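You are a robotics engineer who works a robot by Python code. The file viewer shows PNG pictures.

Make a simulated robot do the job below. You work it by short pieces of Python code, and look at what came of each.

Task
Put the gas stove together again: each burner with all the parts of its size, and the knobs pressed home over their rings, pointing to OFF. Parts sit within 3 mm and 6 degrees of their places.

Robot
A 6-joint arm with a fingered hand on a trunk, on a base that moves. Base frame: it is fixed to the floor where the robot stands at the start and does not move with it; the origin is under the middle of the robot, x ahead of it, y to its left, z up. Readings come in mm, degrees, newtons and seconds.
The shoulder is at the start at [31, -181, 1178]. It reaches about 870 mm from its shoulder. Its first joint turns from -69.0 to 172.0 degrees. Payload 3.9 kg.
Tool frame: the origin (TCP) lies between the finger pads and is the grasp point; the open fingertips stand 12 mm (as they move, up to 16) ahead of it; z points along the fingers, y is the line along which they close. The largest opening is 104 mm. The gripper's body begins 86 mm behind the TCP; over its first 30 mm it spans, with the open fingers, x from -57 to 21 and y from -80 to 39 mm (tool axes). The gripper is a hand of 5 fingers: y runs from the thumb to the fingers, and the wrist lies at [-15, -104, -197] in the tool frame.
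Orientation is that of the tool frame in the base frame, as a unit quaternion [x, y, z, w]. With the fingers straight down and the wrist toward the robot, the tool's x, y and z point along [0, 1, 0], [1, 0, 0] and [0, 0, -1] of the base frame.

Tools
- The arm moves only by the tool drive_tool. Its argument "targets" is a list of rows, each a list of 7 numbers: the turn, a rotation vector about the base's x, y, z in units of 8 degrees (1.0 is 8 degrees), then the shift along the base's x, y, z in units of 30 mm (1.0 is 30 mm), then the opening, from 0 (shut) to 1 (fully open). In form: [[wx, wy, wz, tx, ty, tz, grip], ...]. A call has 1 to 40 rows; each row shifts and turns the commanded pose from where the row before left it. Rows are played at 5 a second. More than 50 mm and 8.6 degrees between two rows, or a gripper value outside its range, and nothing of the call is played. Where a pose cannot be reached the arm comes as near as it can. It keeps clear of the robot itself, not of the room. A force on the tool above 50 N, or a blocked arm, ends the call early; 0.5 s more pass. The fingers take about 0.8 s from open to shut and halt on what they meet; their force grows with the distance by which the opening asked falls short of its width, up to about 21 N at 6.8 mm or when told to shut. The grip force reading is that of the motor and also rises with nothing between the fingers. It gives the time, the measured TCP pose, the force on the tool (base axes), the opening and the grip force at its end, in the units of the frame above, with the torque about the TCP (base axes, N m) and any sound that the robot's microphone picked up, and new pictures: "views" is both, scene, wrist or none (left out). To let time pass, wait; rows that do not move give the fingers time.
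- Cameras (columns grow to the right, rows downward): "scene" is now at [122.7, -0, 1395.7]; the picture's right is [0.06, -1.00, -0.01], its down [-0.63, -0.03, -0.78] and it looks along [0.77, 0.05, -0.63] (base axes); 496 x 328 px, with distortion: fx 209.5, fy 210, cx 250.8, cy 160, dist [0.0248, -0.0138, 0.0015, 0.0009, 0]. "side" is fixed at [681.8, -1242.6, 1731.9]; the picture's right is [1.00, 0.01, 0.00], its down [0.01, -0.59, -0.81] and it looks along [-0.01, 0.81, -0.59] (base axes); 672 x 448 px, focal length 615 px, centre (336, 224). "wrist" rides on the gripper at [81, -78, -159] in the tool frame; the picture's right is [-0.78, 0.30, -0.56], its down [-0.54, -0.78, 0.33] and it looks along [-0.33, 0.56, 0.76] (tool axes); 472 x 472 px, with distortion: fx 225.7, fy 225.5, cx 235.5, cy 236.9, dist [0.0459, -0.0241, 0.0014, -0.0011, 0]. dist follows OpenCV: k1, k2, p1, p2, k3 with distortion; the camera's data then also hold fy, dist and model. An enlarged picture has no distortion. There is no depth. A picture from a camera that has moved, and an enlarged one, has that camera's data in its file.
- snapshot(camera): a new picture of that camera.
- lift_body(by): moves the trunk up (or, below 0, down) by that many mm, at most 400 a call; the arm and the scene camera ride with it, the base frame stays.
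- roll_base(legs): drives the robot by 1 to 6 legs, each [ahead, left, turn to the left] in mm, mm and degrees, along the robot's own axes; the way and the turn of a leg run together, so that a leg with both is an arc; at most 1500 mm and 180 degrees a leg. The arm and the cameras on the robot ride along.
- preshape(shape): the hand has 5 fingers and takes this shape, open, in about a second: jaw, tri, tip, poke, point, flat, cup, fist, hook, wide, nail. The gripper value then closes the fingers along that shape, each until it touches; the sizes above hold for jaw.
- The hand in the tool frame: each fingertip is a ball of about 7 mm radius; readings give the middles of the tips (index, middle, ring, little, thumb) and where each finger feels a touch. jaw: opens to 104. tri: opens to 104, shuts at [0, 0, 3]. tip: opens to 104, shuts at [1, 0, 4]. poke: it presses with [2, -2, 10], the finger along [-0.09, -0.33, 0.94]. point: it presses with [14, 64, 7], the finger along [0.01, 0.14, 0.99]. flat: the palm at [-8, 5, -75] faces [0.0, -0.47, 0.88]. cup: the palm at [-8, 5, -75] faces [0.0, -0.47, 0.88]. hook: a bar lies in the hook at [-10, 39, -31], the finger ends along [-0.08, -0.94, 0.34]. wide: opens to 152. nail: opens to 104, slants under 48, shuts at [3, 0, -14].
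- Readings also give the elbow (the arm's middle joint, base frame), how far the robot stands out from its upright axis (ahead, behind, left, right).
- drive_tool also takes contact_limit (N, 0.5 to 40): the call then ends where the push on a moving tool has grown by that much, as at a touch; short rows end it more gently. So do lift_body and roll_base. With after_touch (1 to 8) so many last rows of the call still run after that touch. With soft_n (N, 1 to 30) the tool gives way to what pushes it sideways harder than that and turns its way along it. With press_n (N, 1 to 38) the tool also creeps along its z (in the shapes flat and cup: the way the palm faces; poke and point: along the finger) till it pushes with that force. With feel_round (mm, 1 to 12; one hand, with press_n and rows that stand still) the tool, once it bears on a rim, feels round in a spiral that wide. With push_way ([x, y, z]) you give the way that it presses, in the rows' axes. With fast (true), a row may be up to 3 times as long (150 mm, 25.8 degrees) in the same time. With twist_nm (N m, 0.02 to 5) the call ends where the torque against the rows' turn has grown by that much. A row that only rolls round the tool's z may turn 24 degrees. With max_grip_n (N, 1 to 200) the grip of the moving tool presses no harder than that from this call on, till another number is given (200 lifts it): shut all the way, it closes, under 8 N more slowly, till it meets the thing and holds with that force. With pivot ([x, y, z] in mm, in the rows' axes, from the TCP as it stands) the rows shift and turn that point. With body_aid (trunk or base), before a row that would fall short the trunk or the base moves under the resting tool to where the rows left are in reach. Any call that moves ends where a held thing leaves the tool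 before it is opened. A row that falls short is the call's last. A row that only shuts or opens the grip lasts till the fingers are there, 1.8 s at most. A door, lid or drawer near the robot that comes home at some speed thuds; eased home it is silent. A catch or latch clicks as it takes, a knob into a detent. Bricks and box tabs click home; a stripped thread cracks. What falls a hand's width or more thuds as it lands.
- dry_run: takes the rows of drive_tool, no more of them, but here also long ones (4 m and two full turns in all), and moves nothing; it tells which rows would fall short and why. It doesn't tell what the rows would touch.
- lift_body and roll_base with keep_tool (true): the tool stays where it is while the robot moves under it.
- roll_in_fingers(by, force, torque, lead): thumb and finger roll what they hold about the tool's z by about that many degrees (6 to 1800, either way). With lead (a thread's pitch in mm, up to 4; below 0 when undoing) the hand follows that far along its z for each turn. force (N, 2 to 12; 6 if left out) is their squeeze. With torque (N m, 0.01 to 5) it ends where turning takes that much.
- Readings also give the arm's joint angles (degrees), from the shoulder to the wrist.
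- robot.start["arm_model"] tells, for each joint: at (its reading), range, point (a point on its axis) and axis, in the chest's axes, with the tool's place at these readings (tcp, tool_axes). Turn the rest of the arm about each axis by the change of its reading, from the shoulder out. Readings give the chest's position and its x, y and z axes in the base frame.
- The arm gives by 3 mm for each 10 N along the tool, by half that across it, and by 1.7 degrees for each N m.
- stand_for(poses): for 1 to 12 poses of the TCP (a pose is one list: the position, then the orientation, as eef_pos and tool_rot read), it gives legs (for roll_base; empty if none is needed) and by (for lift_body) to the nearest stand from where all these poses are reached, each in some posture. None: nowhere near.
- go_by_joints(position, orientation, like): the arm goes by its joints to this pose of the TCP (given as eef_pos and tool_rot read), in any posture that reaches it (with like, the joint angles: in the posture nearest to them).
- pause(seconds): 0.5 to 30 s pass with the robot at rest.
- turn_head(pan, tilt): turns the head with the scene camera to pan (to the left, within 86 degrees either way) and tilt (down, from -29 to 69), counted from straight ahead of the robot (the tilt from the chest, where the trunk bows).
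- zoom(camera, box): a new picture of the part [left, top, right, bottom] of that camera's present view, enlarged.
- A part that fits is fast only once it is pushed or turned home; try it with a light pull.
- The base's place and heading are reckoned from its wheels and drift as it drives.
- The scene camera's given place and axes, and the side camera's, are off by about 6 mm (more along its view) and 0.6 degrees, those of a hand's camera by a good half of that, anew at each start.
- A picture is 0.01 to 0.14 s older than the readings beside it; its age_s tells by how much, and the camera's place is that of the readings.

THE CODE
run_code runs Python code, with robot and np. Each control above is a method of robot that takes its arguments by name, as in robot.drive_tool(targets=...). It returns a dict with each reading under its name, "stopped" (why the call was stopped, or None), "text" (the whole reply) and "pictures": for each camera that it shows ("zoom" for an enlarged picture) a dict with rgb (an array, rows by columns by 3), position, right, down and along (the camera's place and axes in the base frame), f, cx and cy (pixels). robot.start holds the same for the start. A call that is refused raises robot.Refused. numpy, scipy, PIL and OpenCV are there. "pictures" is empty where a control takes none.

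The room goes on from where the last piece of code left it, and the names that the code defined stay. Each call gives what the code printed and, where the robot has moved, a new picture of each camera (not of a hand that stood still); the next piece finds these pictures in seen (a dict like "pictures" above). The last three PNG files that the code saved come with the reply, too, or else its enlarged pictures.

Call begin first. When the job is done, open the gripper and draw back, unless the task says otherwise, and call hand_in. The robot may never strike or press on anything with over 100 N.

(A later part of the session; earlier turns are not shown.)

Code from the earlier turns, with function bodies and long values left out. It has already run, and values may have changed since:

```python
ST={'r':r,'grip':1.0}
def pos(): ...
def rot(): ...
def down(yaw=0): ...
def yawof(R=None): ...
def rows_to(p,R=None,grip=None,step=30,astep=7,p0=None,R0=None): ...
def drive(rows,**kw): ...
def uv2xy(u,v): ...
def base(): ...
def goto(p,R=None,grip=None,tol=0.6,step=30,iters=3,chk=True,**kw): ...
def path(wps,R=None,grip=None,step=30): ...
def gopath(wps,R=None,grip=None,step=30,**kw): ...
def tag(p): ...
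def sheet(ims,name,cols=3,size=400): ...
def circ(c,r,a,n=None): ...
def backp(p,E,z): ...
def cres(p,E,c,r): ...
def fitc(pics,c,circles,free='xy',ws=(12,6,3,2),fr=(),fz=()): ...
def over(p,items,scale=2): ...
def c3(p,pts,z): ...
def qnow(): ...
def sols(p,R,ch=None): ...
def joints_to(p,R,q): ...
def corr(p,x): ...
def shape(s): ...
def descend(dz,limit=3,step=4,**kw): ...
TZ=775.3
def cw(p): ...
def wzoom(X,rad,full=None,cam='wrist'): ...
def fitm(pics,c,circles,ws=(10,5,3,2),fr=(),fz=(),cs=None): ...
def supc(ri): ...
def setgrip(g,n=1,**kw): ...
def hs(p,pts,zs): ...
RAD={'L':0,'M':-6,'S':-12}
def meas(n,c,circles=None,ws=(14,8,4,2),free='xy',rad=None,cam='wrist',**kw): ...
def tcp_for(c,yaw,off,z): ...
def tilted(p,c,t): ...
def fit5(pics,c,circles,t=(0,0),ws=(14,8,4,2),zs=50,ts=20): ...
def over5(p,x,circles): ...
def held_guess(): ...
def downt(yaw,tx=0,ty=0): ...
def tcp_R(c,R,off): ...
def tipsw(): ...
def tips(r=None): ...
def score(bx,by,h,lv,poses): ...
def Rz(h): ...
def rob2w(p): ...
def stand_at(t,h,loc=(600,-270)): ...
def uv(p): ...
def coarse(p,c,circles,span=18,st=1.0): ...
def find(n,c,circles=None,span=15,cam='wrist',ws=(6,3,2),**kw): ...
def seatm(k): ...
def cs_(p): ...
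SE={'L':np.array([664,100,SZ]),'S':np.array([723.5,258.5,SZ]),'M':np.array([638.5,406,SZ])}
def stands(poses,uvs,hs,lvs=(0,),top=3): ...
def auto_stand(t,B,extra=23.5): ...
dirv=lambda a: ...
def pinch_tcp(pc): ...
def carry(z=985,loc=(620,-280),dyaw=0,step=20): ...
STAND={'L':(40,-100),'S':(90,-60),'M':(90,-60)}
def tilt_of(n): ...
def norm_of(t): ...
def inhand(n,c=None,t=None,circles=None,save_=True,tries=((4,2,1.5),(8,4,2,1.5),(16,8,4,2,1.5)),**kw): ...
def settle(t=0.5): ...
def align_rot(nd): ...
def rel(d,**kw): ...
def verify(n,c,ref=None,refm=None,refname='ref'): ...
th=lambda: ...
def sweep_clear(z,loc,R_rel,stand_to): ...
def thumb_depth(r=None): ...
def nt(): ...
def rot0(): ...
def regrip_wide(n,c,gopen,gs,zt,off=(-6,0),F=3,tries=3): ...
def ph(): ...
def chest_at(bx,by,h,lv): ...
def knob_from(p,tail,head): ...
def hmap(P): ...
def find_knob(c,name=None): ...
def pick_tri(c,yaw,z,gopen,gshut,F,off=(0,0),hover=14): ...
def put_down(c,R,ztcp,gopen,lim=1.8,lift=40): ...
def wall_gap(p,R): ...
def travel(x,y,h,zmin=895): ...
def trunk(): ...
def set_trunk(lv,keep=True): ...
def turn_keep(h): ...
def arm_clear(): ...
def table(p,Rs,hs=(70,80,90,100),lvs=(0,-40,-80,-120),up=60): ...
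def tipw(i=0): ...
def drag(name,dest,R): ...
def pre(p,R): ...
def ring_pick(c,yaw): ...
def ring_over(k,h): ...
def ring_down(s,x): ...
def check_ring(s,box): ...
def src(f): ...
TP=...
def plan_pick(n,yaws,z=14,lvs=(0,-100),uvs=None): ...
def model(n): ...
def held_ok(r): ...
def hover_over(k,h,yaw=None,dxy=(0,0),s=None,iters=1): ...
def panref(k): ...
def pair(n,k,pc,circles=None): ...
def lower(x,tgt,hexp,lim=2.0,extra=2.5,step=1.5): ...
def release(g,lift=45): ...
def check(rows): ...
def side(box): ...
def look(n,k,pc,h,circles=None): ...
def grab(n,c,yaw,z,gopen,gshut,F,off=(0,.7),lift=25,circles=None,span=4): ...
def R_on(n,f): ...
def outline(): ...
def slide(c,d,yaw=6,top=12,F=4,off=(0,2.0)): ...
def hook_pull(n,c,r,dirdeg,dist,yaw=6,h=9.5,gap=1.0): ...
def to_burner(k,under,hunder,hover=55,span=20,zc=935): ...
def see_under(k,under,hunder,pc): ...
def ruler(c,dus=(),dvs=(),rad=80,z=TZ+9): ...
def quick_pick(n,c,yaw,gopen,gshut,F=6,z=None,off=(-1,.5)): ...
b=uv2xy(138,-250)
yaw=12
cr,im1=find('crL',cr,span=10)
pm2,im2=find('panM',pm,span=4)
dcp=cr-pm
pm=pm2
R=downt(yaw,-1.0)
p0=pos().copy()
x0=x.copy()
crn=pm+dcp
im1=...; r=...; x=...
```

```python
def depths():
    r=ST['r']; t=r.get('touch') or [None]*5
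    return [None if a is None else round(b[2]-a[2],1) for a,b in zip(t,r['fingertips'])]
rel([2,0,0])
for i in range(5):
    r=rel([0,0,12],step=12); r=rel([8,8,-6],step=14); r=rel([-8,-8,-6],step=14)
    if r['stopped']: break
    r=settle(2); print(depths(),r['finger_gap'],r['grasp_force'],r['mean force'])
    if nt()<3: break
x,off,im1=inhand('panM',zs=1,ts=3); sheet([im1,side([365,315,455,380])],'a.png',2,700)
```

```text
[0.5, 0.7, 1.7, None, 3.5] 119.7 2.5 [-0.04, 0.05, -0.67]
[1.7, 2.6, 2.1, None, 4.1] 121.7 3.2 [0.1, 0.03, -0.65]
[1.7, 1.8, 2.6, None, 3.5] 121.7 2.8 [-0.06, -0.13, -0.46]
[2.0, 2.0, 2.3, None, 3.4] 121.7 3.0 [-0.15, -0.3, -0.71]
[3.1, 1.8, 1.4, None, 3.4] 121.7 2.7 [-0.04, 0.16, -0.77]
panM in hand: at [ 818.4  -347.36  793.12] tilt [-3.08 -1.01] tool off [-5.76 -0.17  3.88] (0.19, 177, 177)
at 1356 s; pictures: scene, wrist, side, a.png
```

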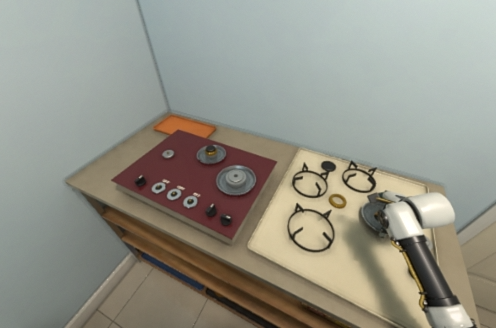

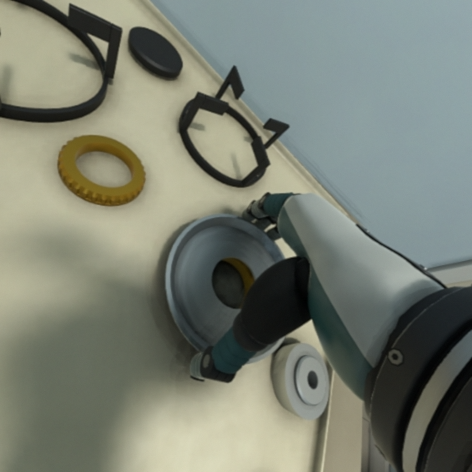

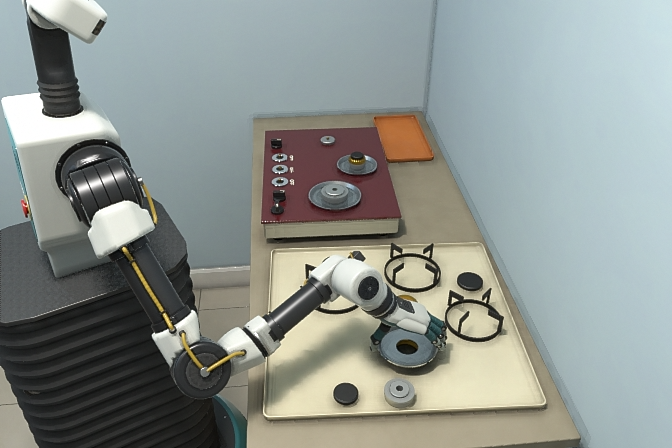

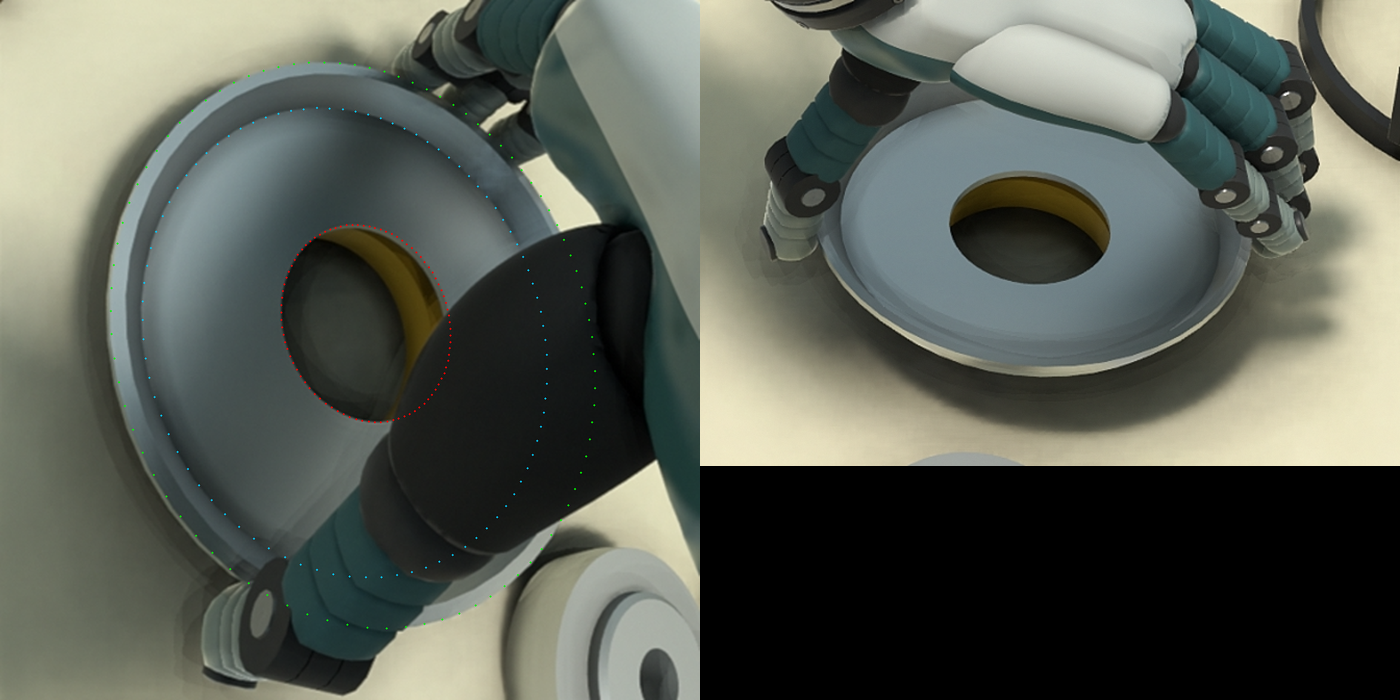

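```python
st=auto_stand(SE['M'],STAND['M']); print(st)
gopath([(pos()+[0,0,70],rot()),(rob2w([630,-280,925]),Rz(base()[2]-5-yawof())*rot())],iters=0,step=16); print(depths())
assert nt()>=3 and depths()[4]>1.5
travel(*st); print(depths())
hover_over('M',60,yaw=base()[2]-10,dxy=(0,8)); print(depths())
JET=[[3.6,15],[20,9],[22,7,(-80,80)]]
sM,im1=find('seatM',SE['M']+[0,8,0],JET,span=16); x,off,im2=inhand('panM',zs=1,ts=3)
sheet([im1,im2],'a.png',2,600)
```

```text
(95.958, -49.932, 63.54243747025005)
STOPPED: stopped in row 10: the held thing left the tool; the commanded pose is now the measured one
Traceback (most recent call last):
  File "code167", line 2, in <module>
    gopath([(pos()+[0,0,70],rot()),(rob2w([630,-280,925]),Rz(base()[2]-5-yawof())*rot())],iters=0,step=16); print(depths())
    ~~~~~~^^^^^^^^^^^^^^^^^^^^^^^^^^^^^^^^^^^^^^^^^^^^^^^^^^^^^^^^^^^^^^^^^^^^^^^^^^^^^^^^^^^^^^^^^^^^^^^^
  File "code12", line 13, in gopath
    if r['stopped']: raise Short(r['text'])
                     ^^^^^^^^^^^^^^^^^^^^^^
Short: time_s: 1358.5
eef_pos: [826.3, -293.9, 879.3]
tool_rot: [0.606, 0.796, 0.007, 0.005]
wrist_force: [1.0, -0.4, -0.4]
moment: [0.0, -0.05, -0.01]
finger_gap: 105.9
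grasp_force: 2.4
shape: wide
fingertips: [[6.5, 59.9, 2.3], [-11.0, 61.0, 3.5], [-28.6, 60.2, -0.6], [-43.3, 57.6, -19.7], [0.3, -62.6, 0.8]]
joint angles: [23.5, 31.0, 0.0, 107.5, 19.1, -88.7, 22.4]
elbow: [481.8, -452.8, 917.2]
joints allow a turn about the tool's z of: [80.0, -100.0]
trunk travel left (down, up): [-281.0, 176.0]
robot x, y, heading: [166.8, -236.0, 32.2]
stands out: [599.0, 321.0, 284.0, 467.0]
chest position: [164.5, -242.1, 1176.5]
chest axes: [[0.8443, 0.5295, -0.083], [-0.531, 0.8474, 0.0037], [0.0723, 0.0409, 0.9965]]
head pan, tilt: [0.0, 38.1]
stops so far: 2
stopped in row 10: the held thing left the tool; the commanded pose is now the measured one
at 1358 s; pictures: scene, wrist, side
```

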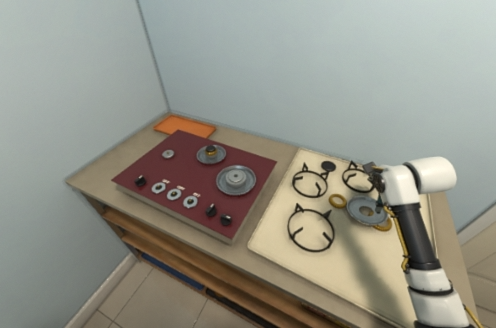

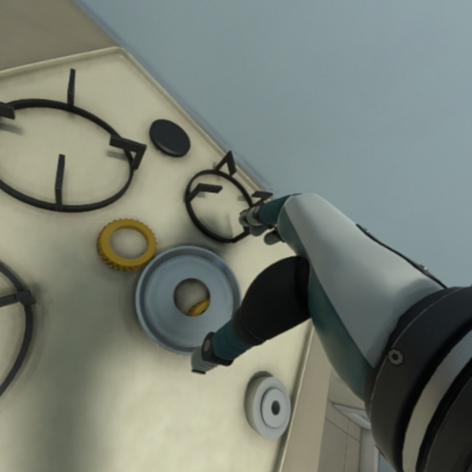

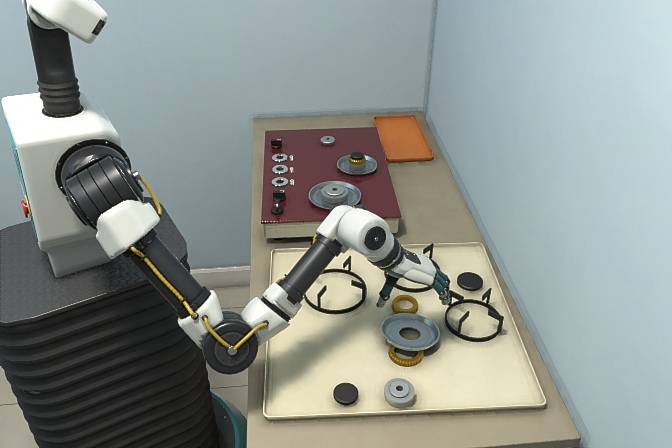

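```python
settle(1); rel([0,0,25]); shape('tri'); setgrip(.5,2,max_grip_n=8); goto([835,-315,880],down(20),iters=1); settle()
z1=wzoom([828,-300,785],100); C=model('panM')
best=[]
for t in [(0,0),(-7,0),(-10,0)]:
    for zz_ in (TZ+6,TZ+11):
        c0=coarse(z1,[828,-298,zz_],C,22)
        try: x,qq=fit5([z1],c0,C,t=t,ws=(14,8,4,2),zs=4); best.append((qq[1],x,qq))
        except ValueError: pass
best.sort(key=lambda a:-a[0]); print(best[:2]); x=best[0][1]
z2=wzoom(x[:3],70); x,qq=fit5([z2],x[:3],C,t=x[3:],ws=(4,2,1.5),zs=4); print(x,qq)
sheet([over5(z1,x,C),side([365,285,455,375])],'a.png',2,750)
```

```text
[(284, array([ 827.69, -300.82,  783.46,   -9.46,    1.64]), (0.27, 284, 289)), (284, array([ 827.49, -300.78,  784.03,   -9.46,    2.03]), (0.28, 284, 290))]
[ 827.67 -300.9   783.68   -9.55    1.77] (0.27, 255, 255)
at 1365 s; pictures: scene, wrist, side, a.png
```

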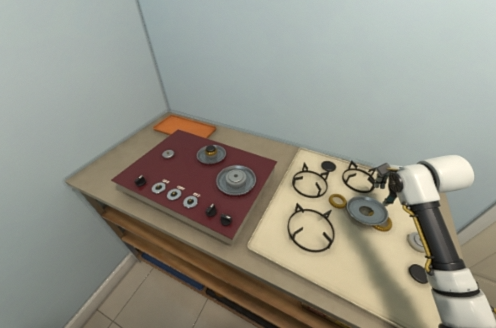

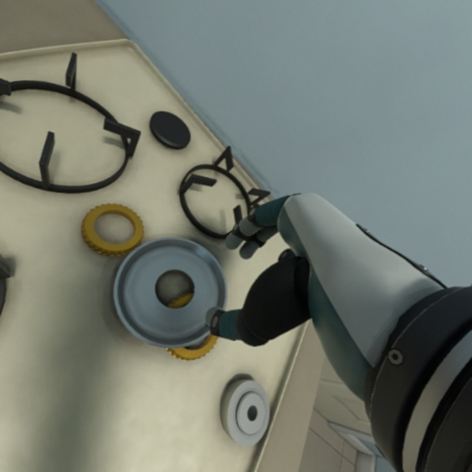

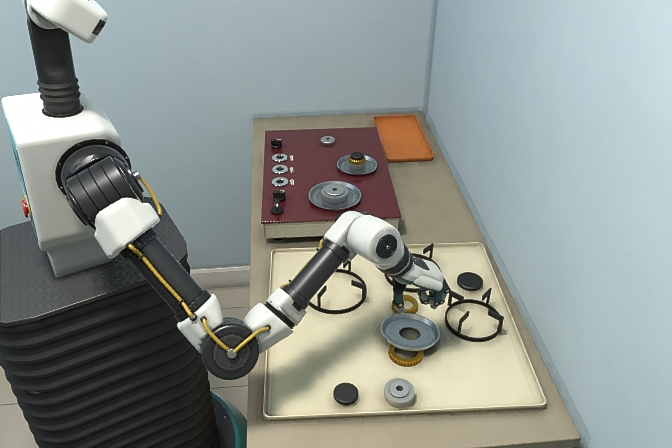

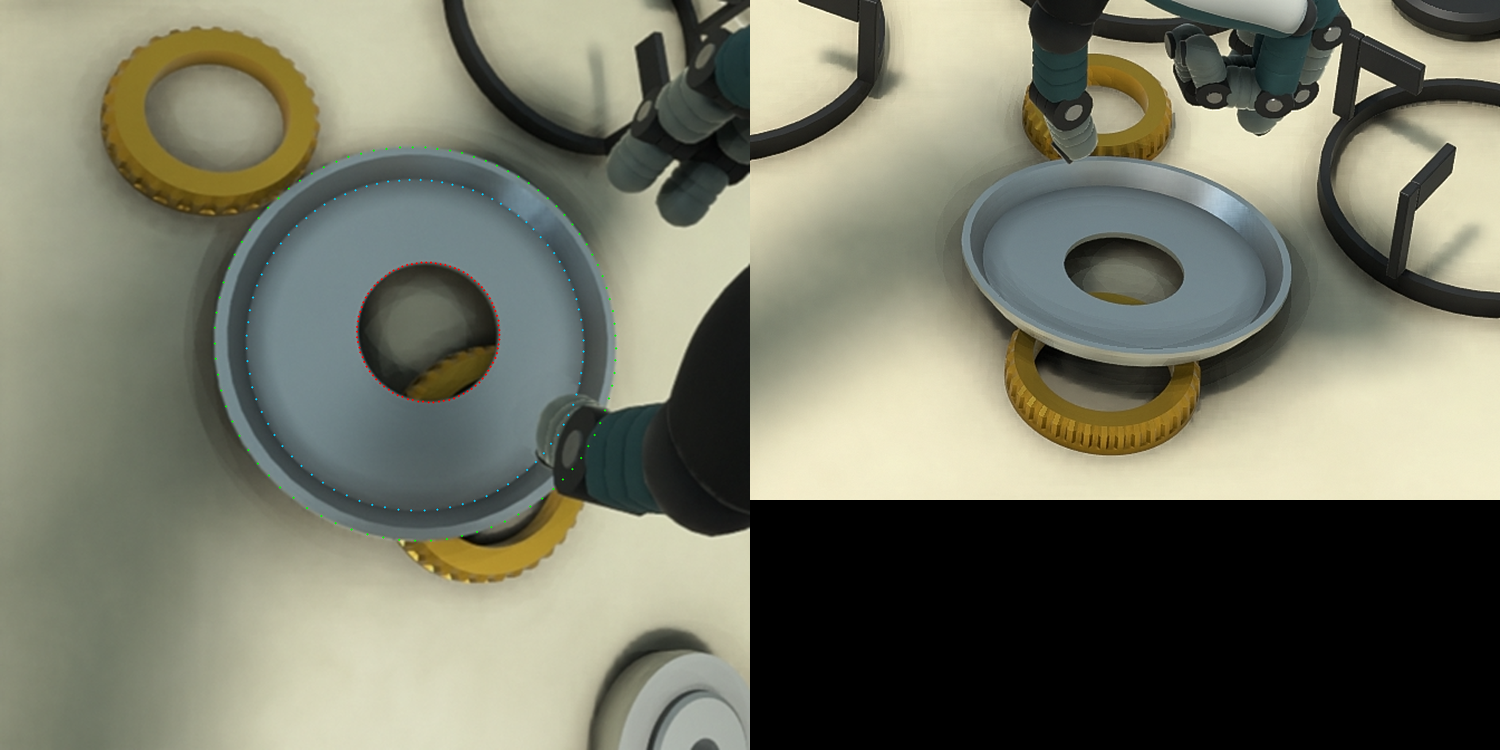

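```python
XP=x.copy()
crm,imm=find('crM',np.r_[np.array(TP['crM'])+[3,17],TZ],span=10)
goto([830,-400,890],down(20),iters=1); settle()
def model2(n):
    if n[:-1]=='cr':
        d=RAD[n[-1]]; return [[25.8+d,11.3],[33.0+d,11.3],[35.4+d,0,(-60,60)]]
    return None
z=wzoom(crn+[0,0,6],55); C=[[25.8,11.3,(-75,75)],[33,11.3,(-75,75)]]
zz=dict(z)
best=[]
s1=cs_(side([380,325,440,380])); 
c1,_,q1=fitc([s1],coarse(s1,crn,C,10),C,ws=(6,3,2)); pS,_,q2=fitc([s1],coarse(s1,np.r_[XP[:3]],[[1,1]],0),model('panM'),ws=(2,)) if False else (None,None,None)
xs,qs=fit5([cs_(side([370,305,450,365]))],XP[:3],model('panM'),t=XP[3:],ws=(20,12,6,3),zs=.2,ts=.3)
print('side: crown',c1,q1,'pan',xs,qs,'crown-pan',c1-xs[:3]); dcp=c1-xs[:3]; dcp[2]=0
sheet([imm,over(s1,[(c1,C)]),over(z,[(np.r_[XP[:2]+dcp[:2],TZ],C)])],'a.png',3,520)
```

```text
crM at [ 823.64 -207.85  775.3 ] moved [-0.86  2.65] (0.48, 231, 258) 
side: crown [ 826.11 -337.09  775.3 ] (0.47, 25, 33) pan [ 828.23 -296.35  783.67   -9.66    1.81] (1.05, 49, 102) crown-pan [ -2.11 -40.75  -8.37]
at 1368 s; pictures: scene, wrist, side, a.png
```

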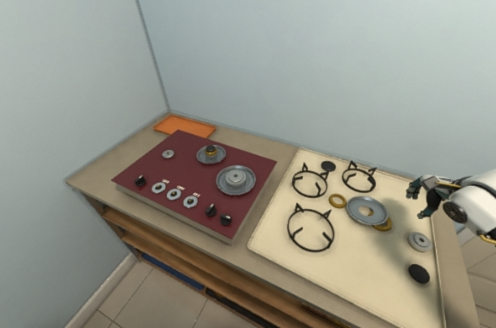

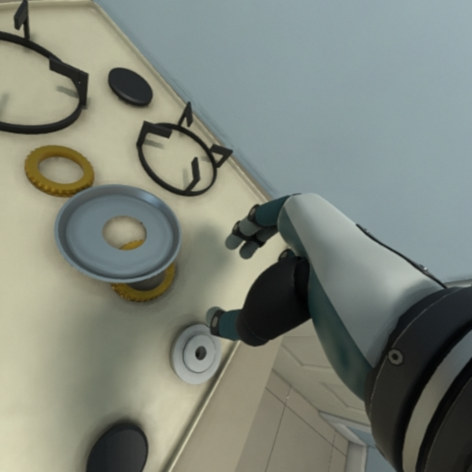

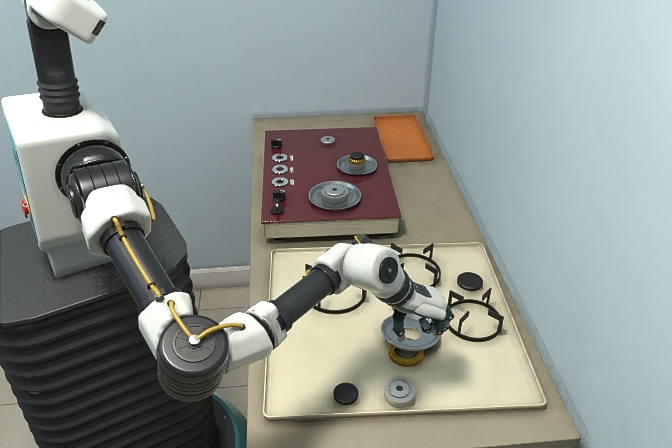

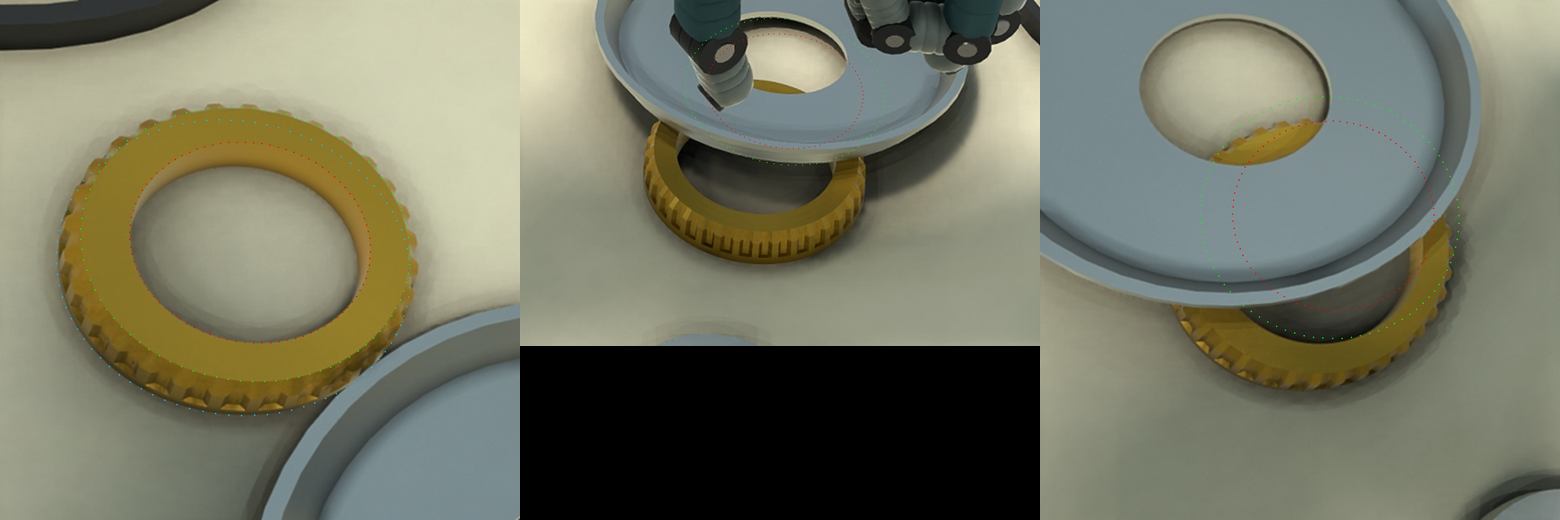

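```python
C=[[25.8,11.3,(0,100)],[33,11.3,(-10,110)]]
res=[]
for C in ([[25.8,11.3],[33,11.3],[35.4,0,(-30,90)]],):
    c0=coarse(z,crn,C,8,.5); cc,_,qq=fitc([z],c0,C,ws=(5,3,1.5)); print(c0,cc,qq)
z2=wzoom(XP[:3],70); x,qq=fit5([z2],XP[:3],model('panM'),t=XP[3:],ws=(8,4,2,1.5),zs=.5); print(x,qq,cc-x[:3]); dcp=cc-x[:3]; dcp[2]=0
sheet([over(z,[(cc,C)])],'a.png',1,600)
```

```text
[ 817.1  -345.99  775.3 ] [ 817.41 -345.78  775.3 ] (0.28, 111, 111)
[ 828.5  -300.03  783.82   -9.25    1.71] (0.25, 252, 252) [-11.09 -45.75  -8.52]
at 1368 s; pictures: a.png
```

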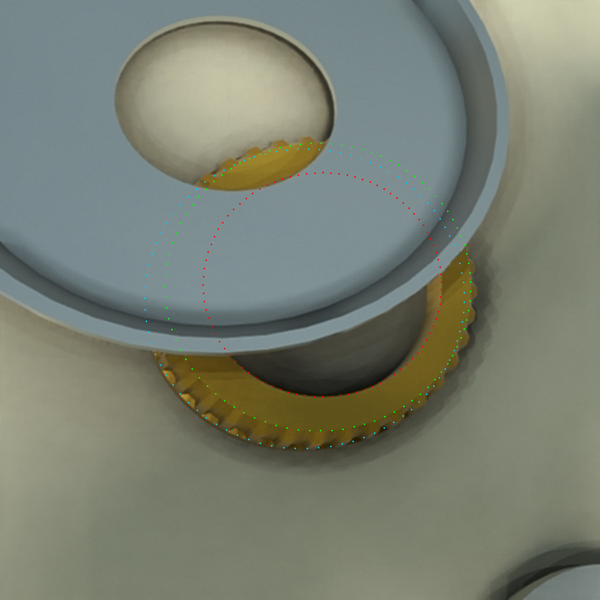

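```python
XP=x.copy(); crn=cc.copy(); shape('point'); settle(); tp=np.array(ST['r']['fingertips'][0])
R=down(20); dd=dcp/np.linalg.norm(dcp); L_=np.linalg.norm(dcp)
t=XP[:3]+dd*44+[0,0,44*np.sin(np.radians(9.4))+1.7+8.6]; p=t-R.apply(tp); print(pre(p,R),pre(p+dd*55,R))
goto(p+[0,0,40],R,iters=0); goto(p+[0,0,12],R,iters=2); r=descend(12,1.2,1.5); print(r['stopped'] is not None,tipsw()[0]-t)
r=rel(dd*25,step=2.5,contact_limit=3); print(r['stopped']); rel(-dd*3); settle()
z2=wzoom(XP[:3]+dd*17,72); x,qq=fit5([z2],coarse(z2,np.r_[(XP[:3]+dd*17)[:2],TZ+11],model('panM'),8),model('panM'),t=(-2,0),ws=(14,8,4,2),zs=2); print(x,qq,crn-x[:3],tipsw()[0]-x[:3])
sheet([over5(z2,x,model('panM')),side([365,295,455,375])],'a.png',2,650)
```

```text
(0.0, 29, 124, array([ 426., -624., 1009.]), 256) (23.5, 31, 117, array([ 456., -651., 1110.]), 275)
Traceback (most recent call last):
  File "code171", line 4, in <module>
    goto(p+[0,0,40],R,iters=0); goto(p+[0,0,12],R,iters=2); r=descend(12,1.2,1.5); print(r['stopped'] is not None,tipsw()[0]-t)
    ~~~~^^^^^^^^^^^^^^^^^^^^^^
  File "code11", line 9, in goto
    if chk and np.linalg.norm(p-pos())+np.degrees((R*rot().inv()).magnitude())>8: check(rows)
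                                                                                  ~~~~~^^^^^^
  File "code118", line 3, in check
    if not t.startswith('every row is in reach'): raise Short(t)
                                                  ^^^^^^^^^^^^^^
Short: would fall short: row 2, 3 (row 2: the arm can't take that pose from this posture; short by 26.0 mm and 0.0 degrees; another posture of the arm reaches the last pose; with body_aid the robot looks for a place from which the rows are in reach)
fingertips at the last pose, as now bent (base frame): [[818.0, -342.0, 841.0], [760.0, -388.0, 899.0], [763.0, -404.0, 904.0], [767.0, -415.0, 908.0], [787.0, -350.0, 868.0]]
at 1370 s; pictures: scene, wrist, side
```

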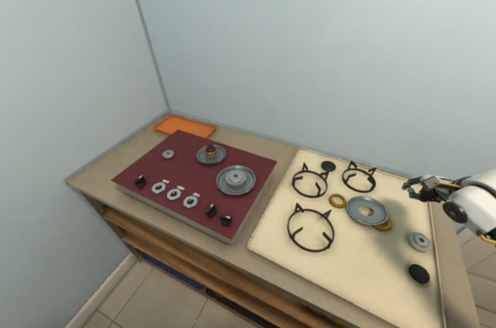

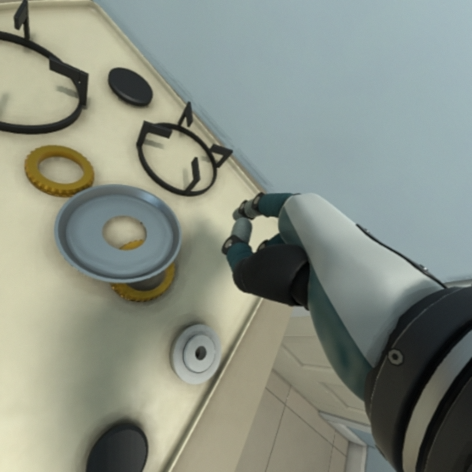

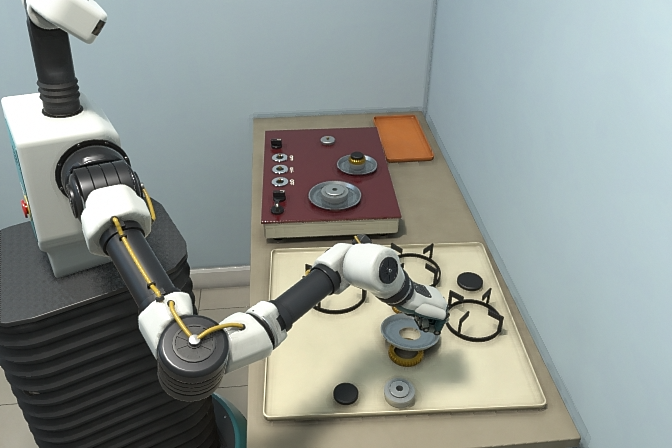

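```python
pB=crn-41.3*dirv(0)+[0,0,18]
o=stands([(p,down(20)),(p+dd*55,down(20)),(pB,downt(0,8.5)),(crn+[0,0,100],down(10))],[(u,v) for u in (50,80,110) for v in (-315,-250,-190)],range(2,30,4),lvs=(0,),top=3)
goto([850,-340,930],down(20),iters=0); carry(z=950)
_,u,v,h,lv,_i=o[0]; b=uv2xy(u,v); travel(b[0],b[1],h)
goto([800,-375,890],down(20),iters=1); settle()
z2=wzoom(XP[:3],85); c0=coarse(z2,XP[:3],model('panM'),14); x,qq=fit5([z2],c0,model('panM'),t=XP[3:],ws=(14,8,4,2,1.5),zs=.5); print(x,qq,x-XP)
XP=x.copy(); crn=np.r_[XP[:2]+dcp[:2],TZ]; sheet([over5(z2,x,model('panM'))],'a.png',1,600)
```

```text
(35.3, 50, -250, 22, 0, [([31.0, 22.0, 84.0, 22.0, -74.0, -0.0], 91), ([25.0, 31.0, 88.0, 30.0, -72.0, 1.0], 94), ([41.0, 12.0, 70.0, 2.0, -79.0, 17.0], 89), ([47.0, 16.0, 72.0, 9.0, -79.0, 6.0], 132)])
   (35.3, 50, -190, 22, 0, [([29.0, 31.0, 82.0, 31.0, -71.0, -2.0], 98), ([23.0, 40.0, 84.0, 40.0, -67.0, -2.0], 104), ([40.0, 20.0, 70.0, 10.0, -78.0, 15.0], 91), ([46.0, 23.0, 72.0, 16.0, -77.0, 4.0], 136)])
   (34.1, 50, -250, 26, 0, [([26.0, 29.0, 88.0, 26.0, -73.0, 5.0], 92), ([18.0, 39.0, 92.0, 35.0, -68.0, 7.0], 100), ([37.0, 18.0, 74.0, 6.0, -81.0, 20.0], 84), ([43.0, 22.0, 77.0, 13.0, -80.0, 10.0], 128)])
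base [  75.6 -241.4   22.1]
[ 829.6  -299.39  783.77   -9.33    1.55] (0.42, 257, 257) [ 1.1   0.65 -0.06 -0.08 -0.15]
at 1379 s; pictures: scene, wrist, side, a.png
```

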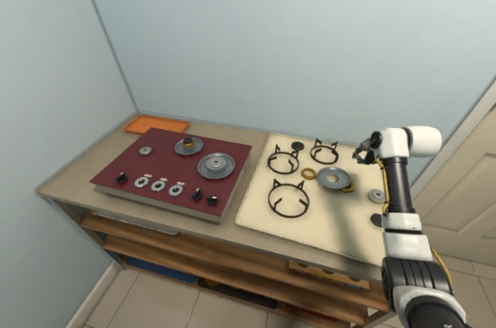

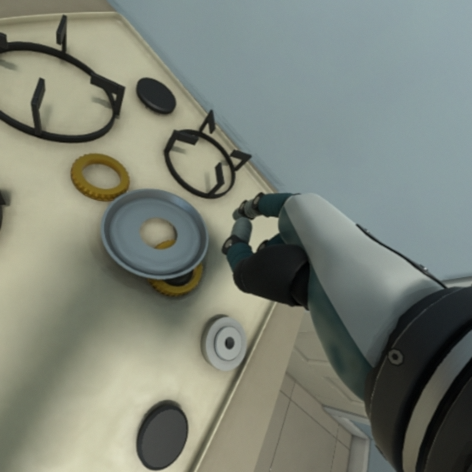

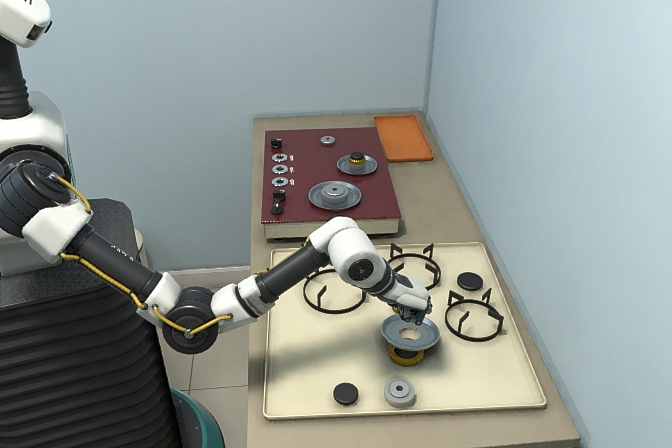

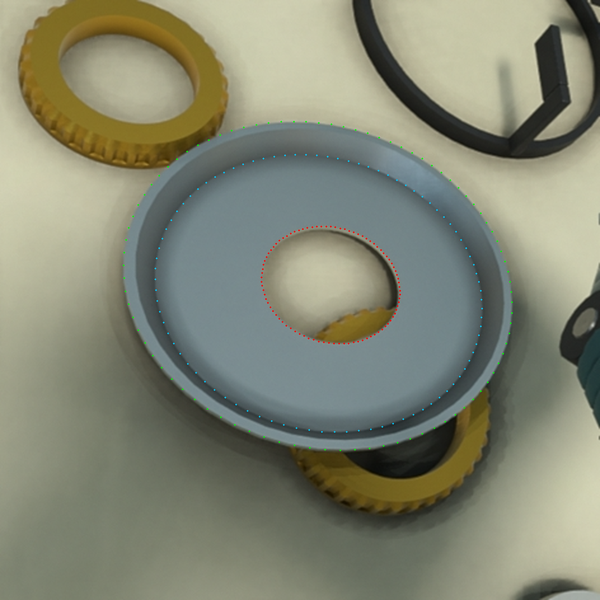

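```python
t=XP[:3]+dd*44+[0,0,44*np.sin(np.radians(9.4))+1.7+8.6]; p=t-R.apply(tp); print(pre(p,R),pre(p+dd*55,R))
goto(p+[0,0,40],R,iters=0); goto(p+[0,0,12],R,iters=2); r=descend(12,1.2,1.5); print(r['stopped'] is not None,tipsw()[0]-t)
r=rel(dd*25,step=2.5,contact_limit=3); print(r['stopped']); rel(-dd*3); settle()
z2=wzoom(XP[:3]+dd*17,72); x,qq=fit5([z2],coarse(z2,np.r_[(XP[:3]+dd*17)[:2],TZ+11],model('panM'),8),model('panM'),t=(-2,0),ws=(14,8,4,2),zs=2); print(x,qq,crn-x[:3],tipsw()[0]-x[:3])
sheet([over5(z2,x,model('panM')),side([365,295,455,375])],'a.png',2,650)
```

```text
(0.0, 41, 90, array([ 372., -459.,  914.]), 255) (0.0, 43, 94, array([ 356., -517.,  923.]), 274)
False [-0.98  0.21  0.47]
None
[ 821.58 -320.91  786.66   -4.35   -1.04] (0.52, 101, 121) [ -3.07 -24.22 -11.36] [-11.17 -42.58  14.31]
at 1387 s; pictures: scene, wrist, side, a.png
```

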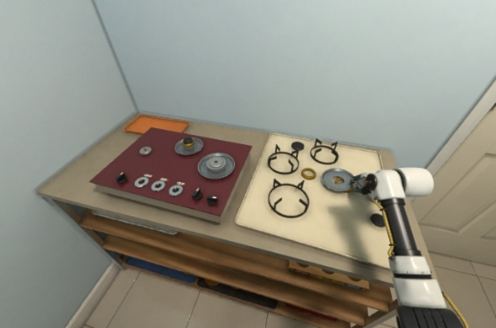

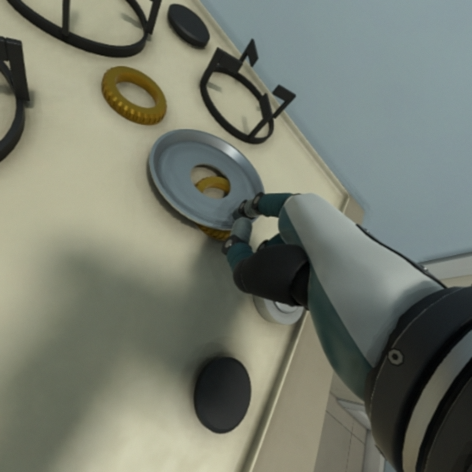

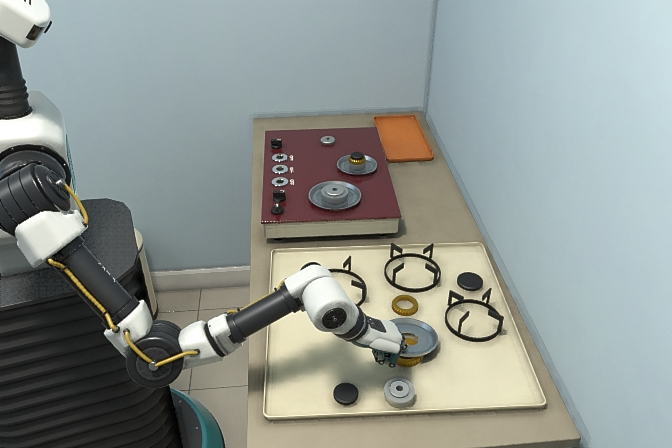

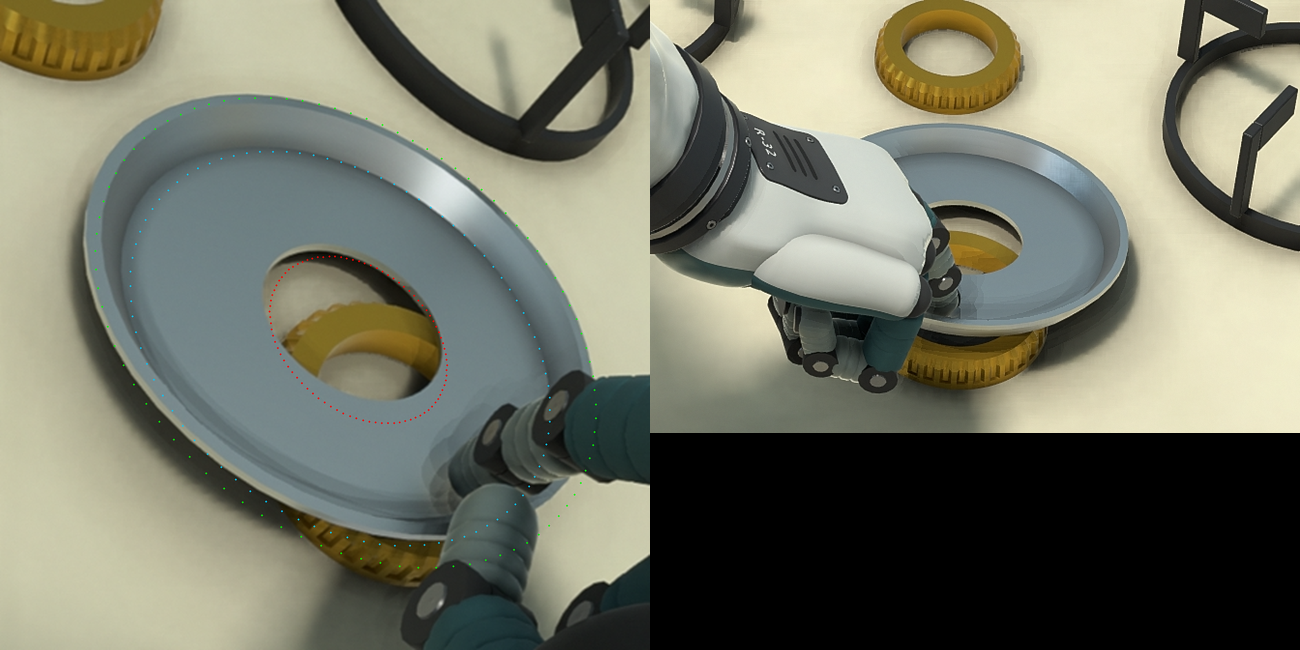

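```python
def fitpan(c,ts=((-9,1.5),(-5,1),(0,0)),zs=(8.4,11.3),rad=72,span=8):
    z2=wzoom(c,rad); best=[]
    for t in ts:
        for h in zs:
            for dx in (0,4,-4):
                try:
                    x,qq=fit5([z2],np.r_[np.array(c[:2])+dd[:2]*dx,TZ+h],model('panM'),t=t,ws=(14,8,4,2),zs=2); best.append((qq[1],x,qq))
                except ValueError: pass
    best.sort(key=lambda a:-a[0]); print(best[0]); return best[0][1],z2
x,z2=fitpan(XP[:3]+dd*18); print(crn-x[:3],tipsw()[0]-x[:3])
C=[[25.8,11.3],[33,11.3]]; z3=wzoom(crn+[0,0,6],50); cc,_,qq=fitc([z3],coarse(z3,crn,C,5,.5),C,ws=(4,2)); print(cc,qq,cc-crn)
sheet([over5(z2,x,model('panM')),over(z3,[(cc,C)])],'a.png',2,650)
```

```text
(260, array([ 823.18, -316.8 ,  786.99,   -8.24,    1.12]), (0.28, 260, 270))
[ -4.67 -28.34 -11.69] [-12.76 -46.69  13.97]
[ 818.04 -344.35  775.3 ] (0.37, 73, 92) [-0.47  0.78  0.  ]
at 1387 s; pictures: a.png
```

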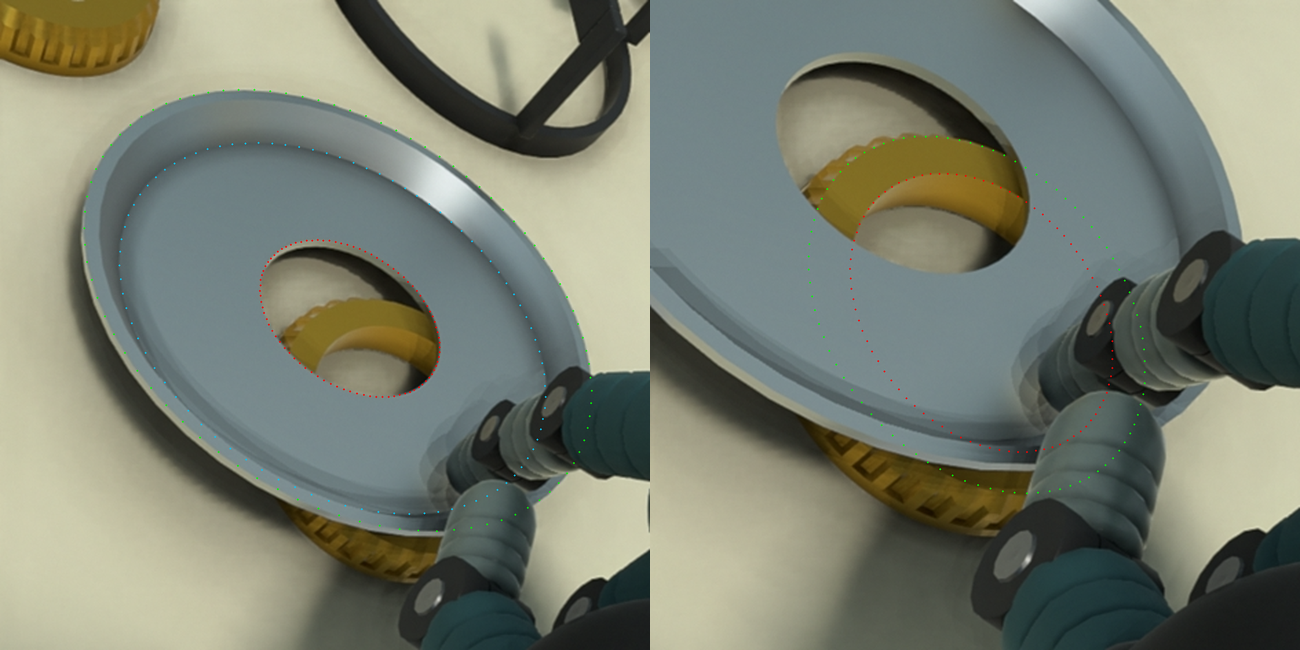

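```python
crn=cc.copy(); e=crn-x[:3]; e[2]=0; d2=e/np.linalg.norm(e)
r=rel(d2*9,step=2.5,contact_limit=3); print(r['stopped'])
r=rel(d2*6+[0,0,-4.3],step=1.5,contact_limit=2.5); print(r['stopped'],tipsw()[0][2]-TZ); settle()
x,z2=fitpan(x[:3]+d2*12); e=crn-x[:3]; print(e,tipsw()[0]-x[:3]); e[2]=0
if np.hypot(*x[3:])<3:
    rr=np.linalg.norm((tipsw()[0]-x[:3])[:2]); r=rel(e+e/np.linalg.norm(e)*max(0,50.8-rr),step=2,contact_limit=3); print(r['stopped'])
    rel(-d2*3+[0,0,1.5]); rel([0,0,50],step=10); goto([805,-355,870],R,iters=1); settle()
    x,z2=fitpan(crn,ts=((0,0),),zs=(11.3,)); print(crn-x[:3])
sheet([over5(z2,x,model('panM')),side([365,315,455,380])],'a.png',2,650)
```

```text
None
None 22.463988749266036
(245, array([ 822.34, -325.51,  786.65,   -0.08,   -0.69]), (0.28, 245, 264))
[ -4.3  -18.84 -11.35] [-12.92 -50.98  10.71]
None
(258, array([ 816.93, -347.2 ,  787.24,   -0.38,   -1.14]), (0.31, 258, 286))
[  1.11   2.85 -11.94]
at 1398 s; pictures: scene, wrist, side, a.png
```

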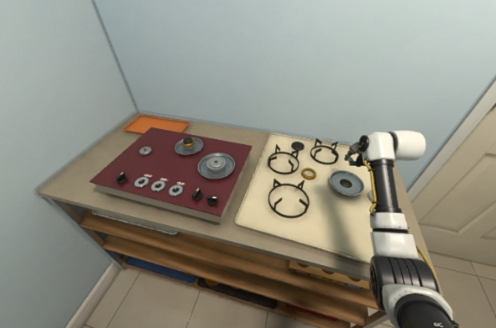

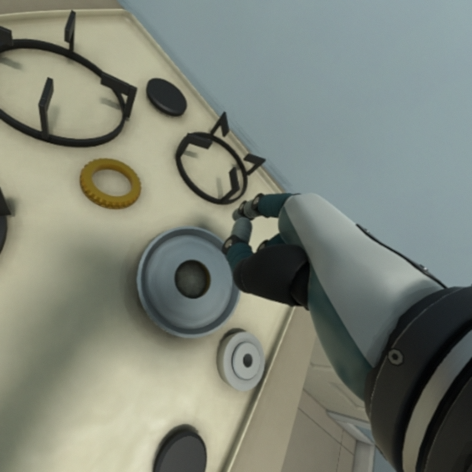

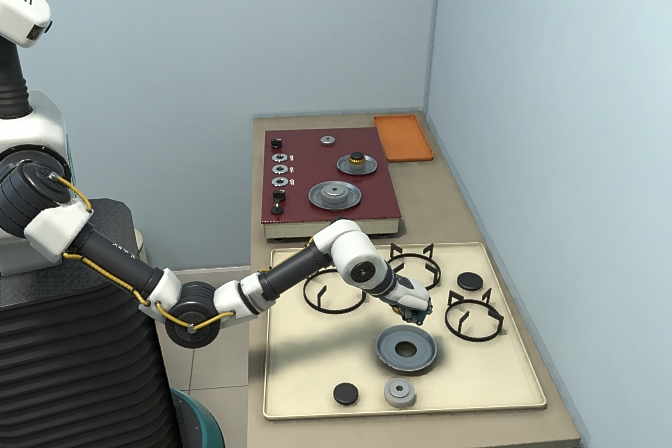

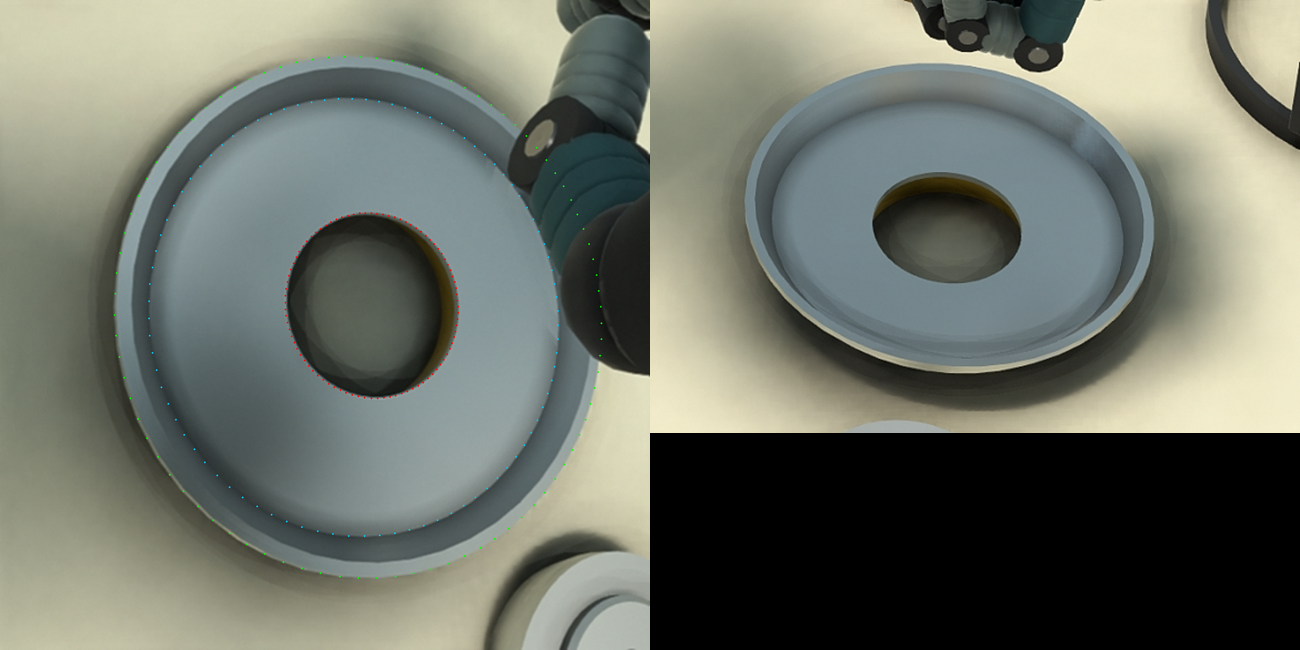

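```python
pc=np.r_[x[:2],TZ+11.5]; yaw=-3; R=downt(yaw,8.5)
rel([0,0,15]); shape('tri'); setgrip(.46,3,max_grip_n=8)
def pinchM(pc): return pc-41.3*dirv(yaw)+[0,0,3.7]-R.apply([0,-.3,3.45])
goto(pinchM(pc)+[0,0,45],R); settle(); x,off,im0=inhand('panM',pc,zs=.5,ts=1); pc[:2]=x[:2]
goto(pinchM(pc)+[0,0,14],R); settle(); x,off,im1=inhand('panM',pc,zs=.5,ts=1); pc[:2]=x[:2]
rel(pinchM(pc)+[0,0,11]-pos()); r=descend(pos()[2]-pinchM(pc)[2],2,1.5); settle(); print(r['stopped'],pinchM(pc)-pos()); tips(); print(tipsw()[[0,1,4]]-pc)
x,off,im2=inhand('panM',pc,zs=.5,ts=2); sheet([im2,side([360,315,450,380])],'a.png',2,700)
```

```text
panM in hand: at [ 817.95 -347.21  786.82] tilt [-0.27 -0.06] tool off [-2.59 47.41 45.5 ] (0.27, 189, 190)
panM in hand: at [ 817.37 -347.73  786.94] tilt [ 0.26 -0.73] tool off [-1.44 41.93 13.44] (0.33, 120, 124)
None [ 2.83 -0.62  0.67]
gap 47.9 F 0.0 tips [[9.8, 31.2, 3.7], [-8.5, 31.0, 4.2], [-24.6, -6.5, -54.6], [-36.5, -7.9, -62.6], [-0.3, -32.0, 2.3]] 
   touch None z 793.2 f [0.2, -0.3, -0.4]
[[-12.46  10.9   -1.82]
 [-13.72  -7.36  -2.32]
 [-75.23   4.16   8.82]]
panM in hand: at [ 816.99 -346.63  786.89] tilt [-0.25 -0.43] tool off [ 0.68 43.37 -0.06] (0.25, 144, 144)
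at 1412 s; pictures: scene, wrist, side, a.png
```

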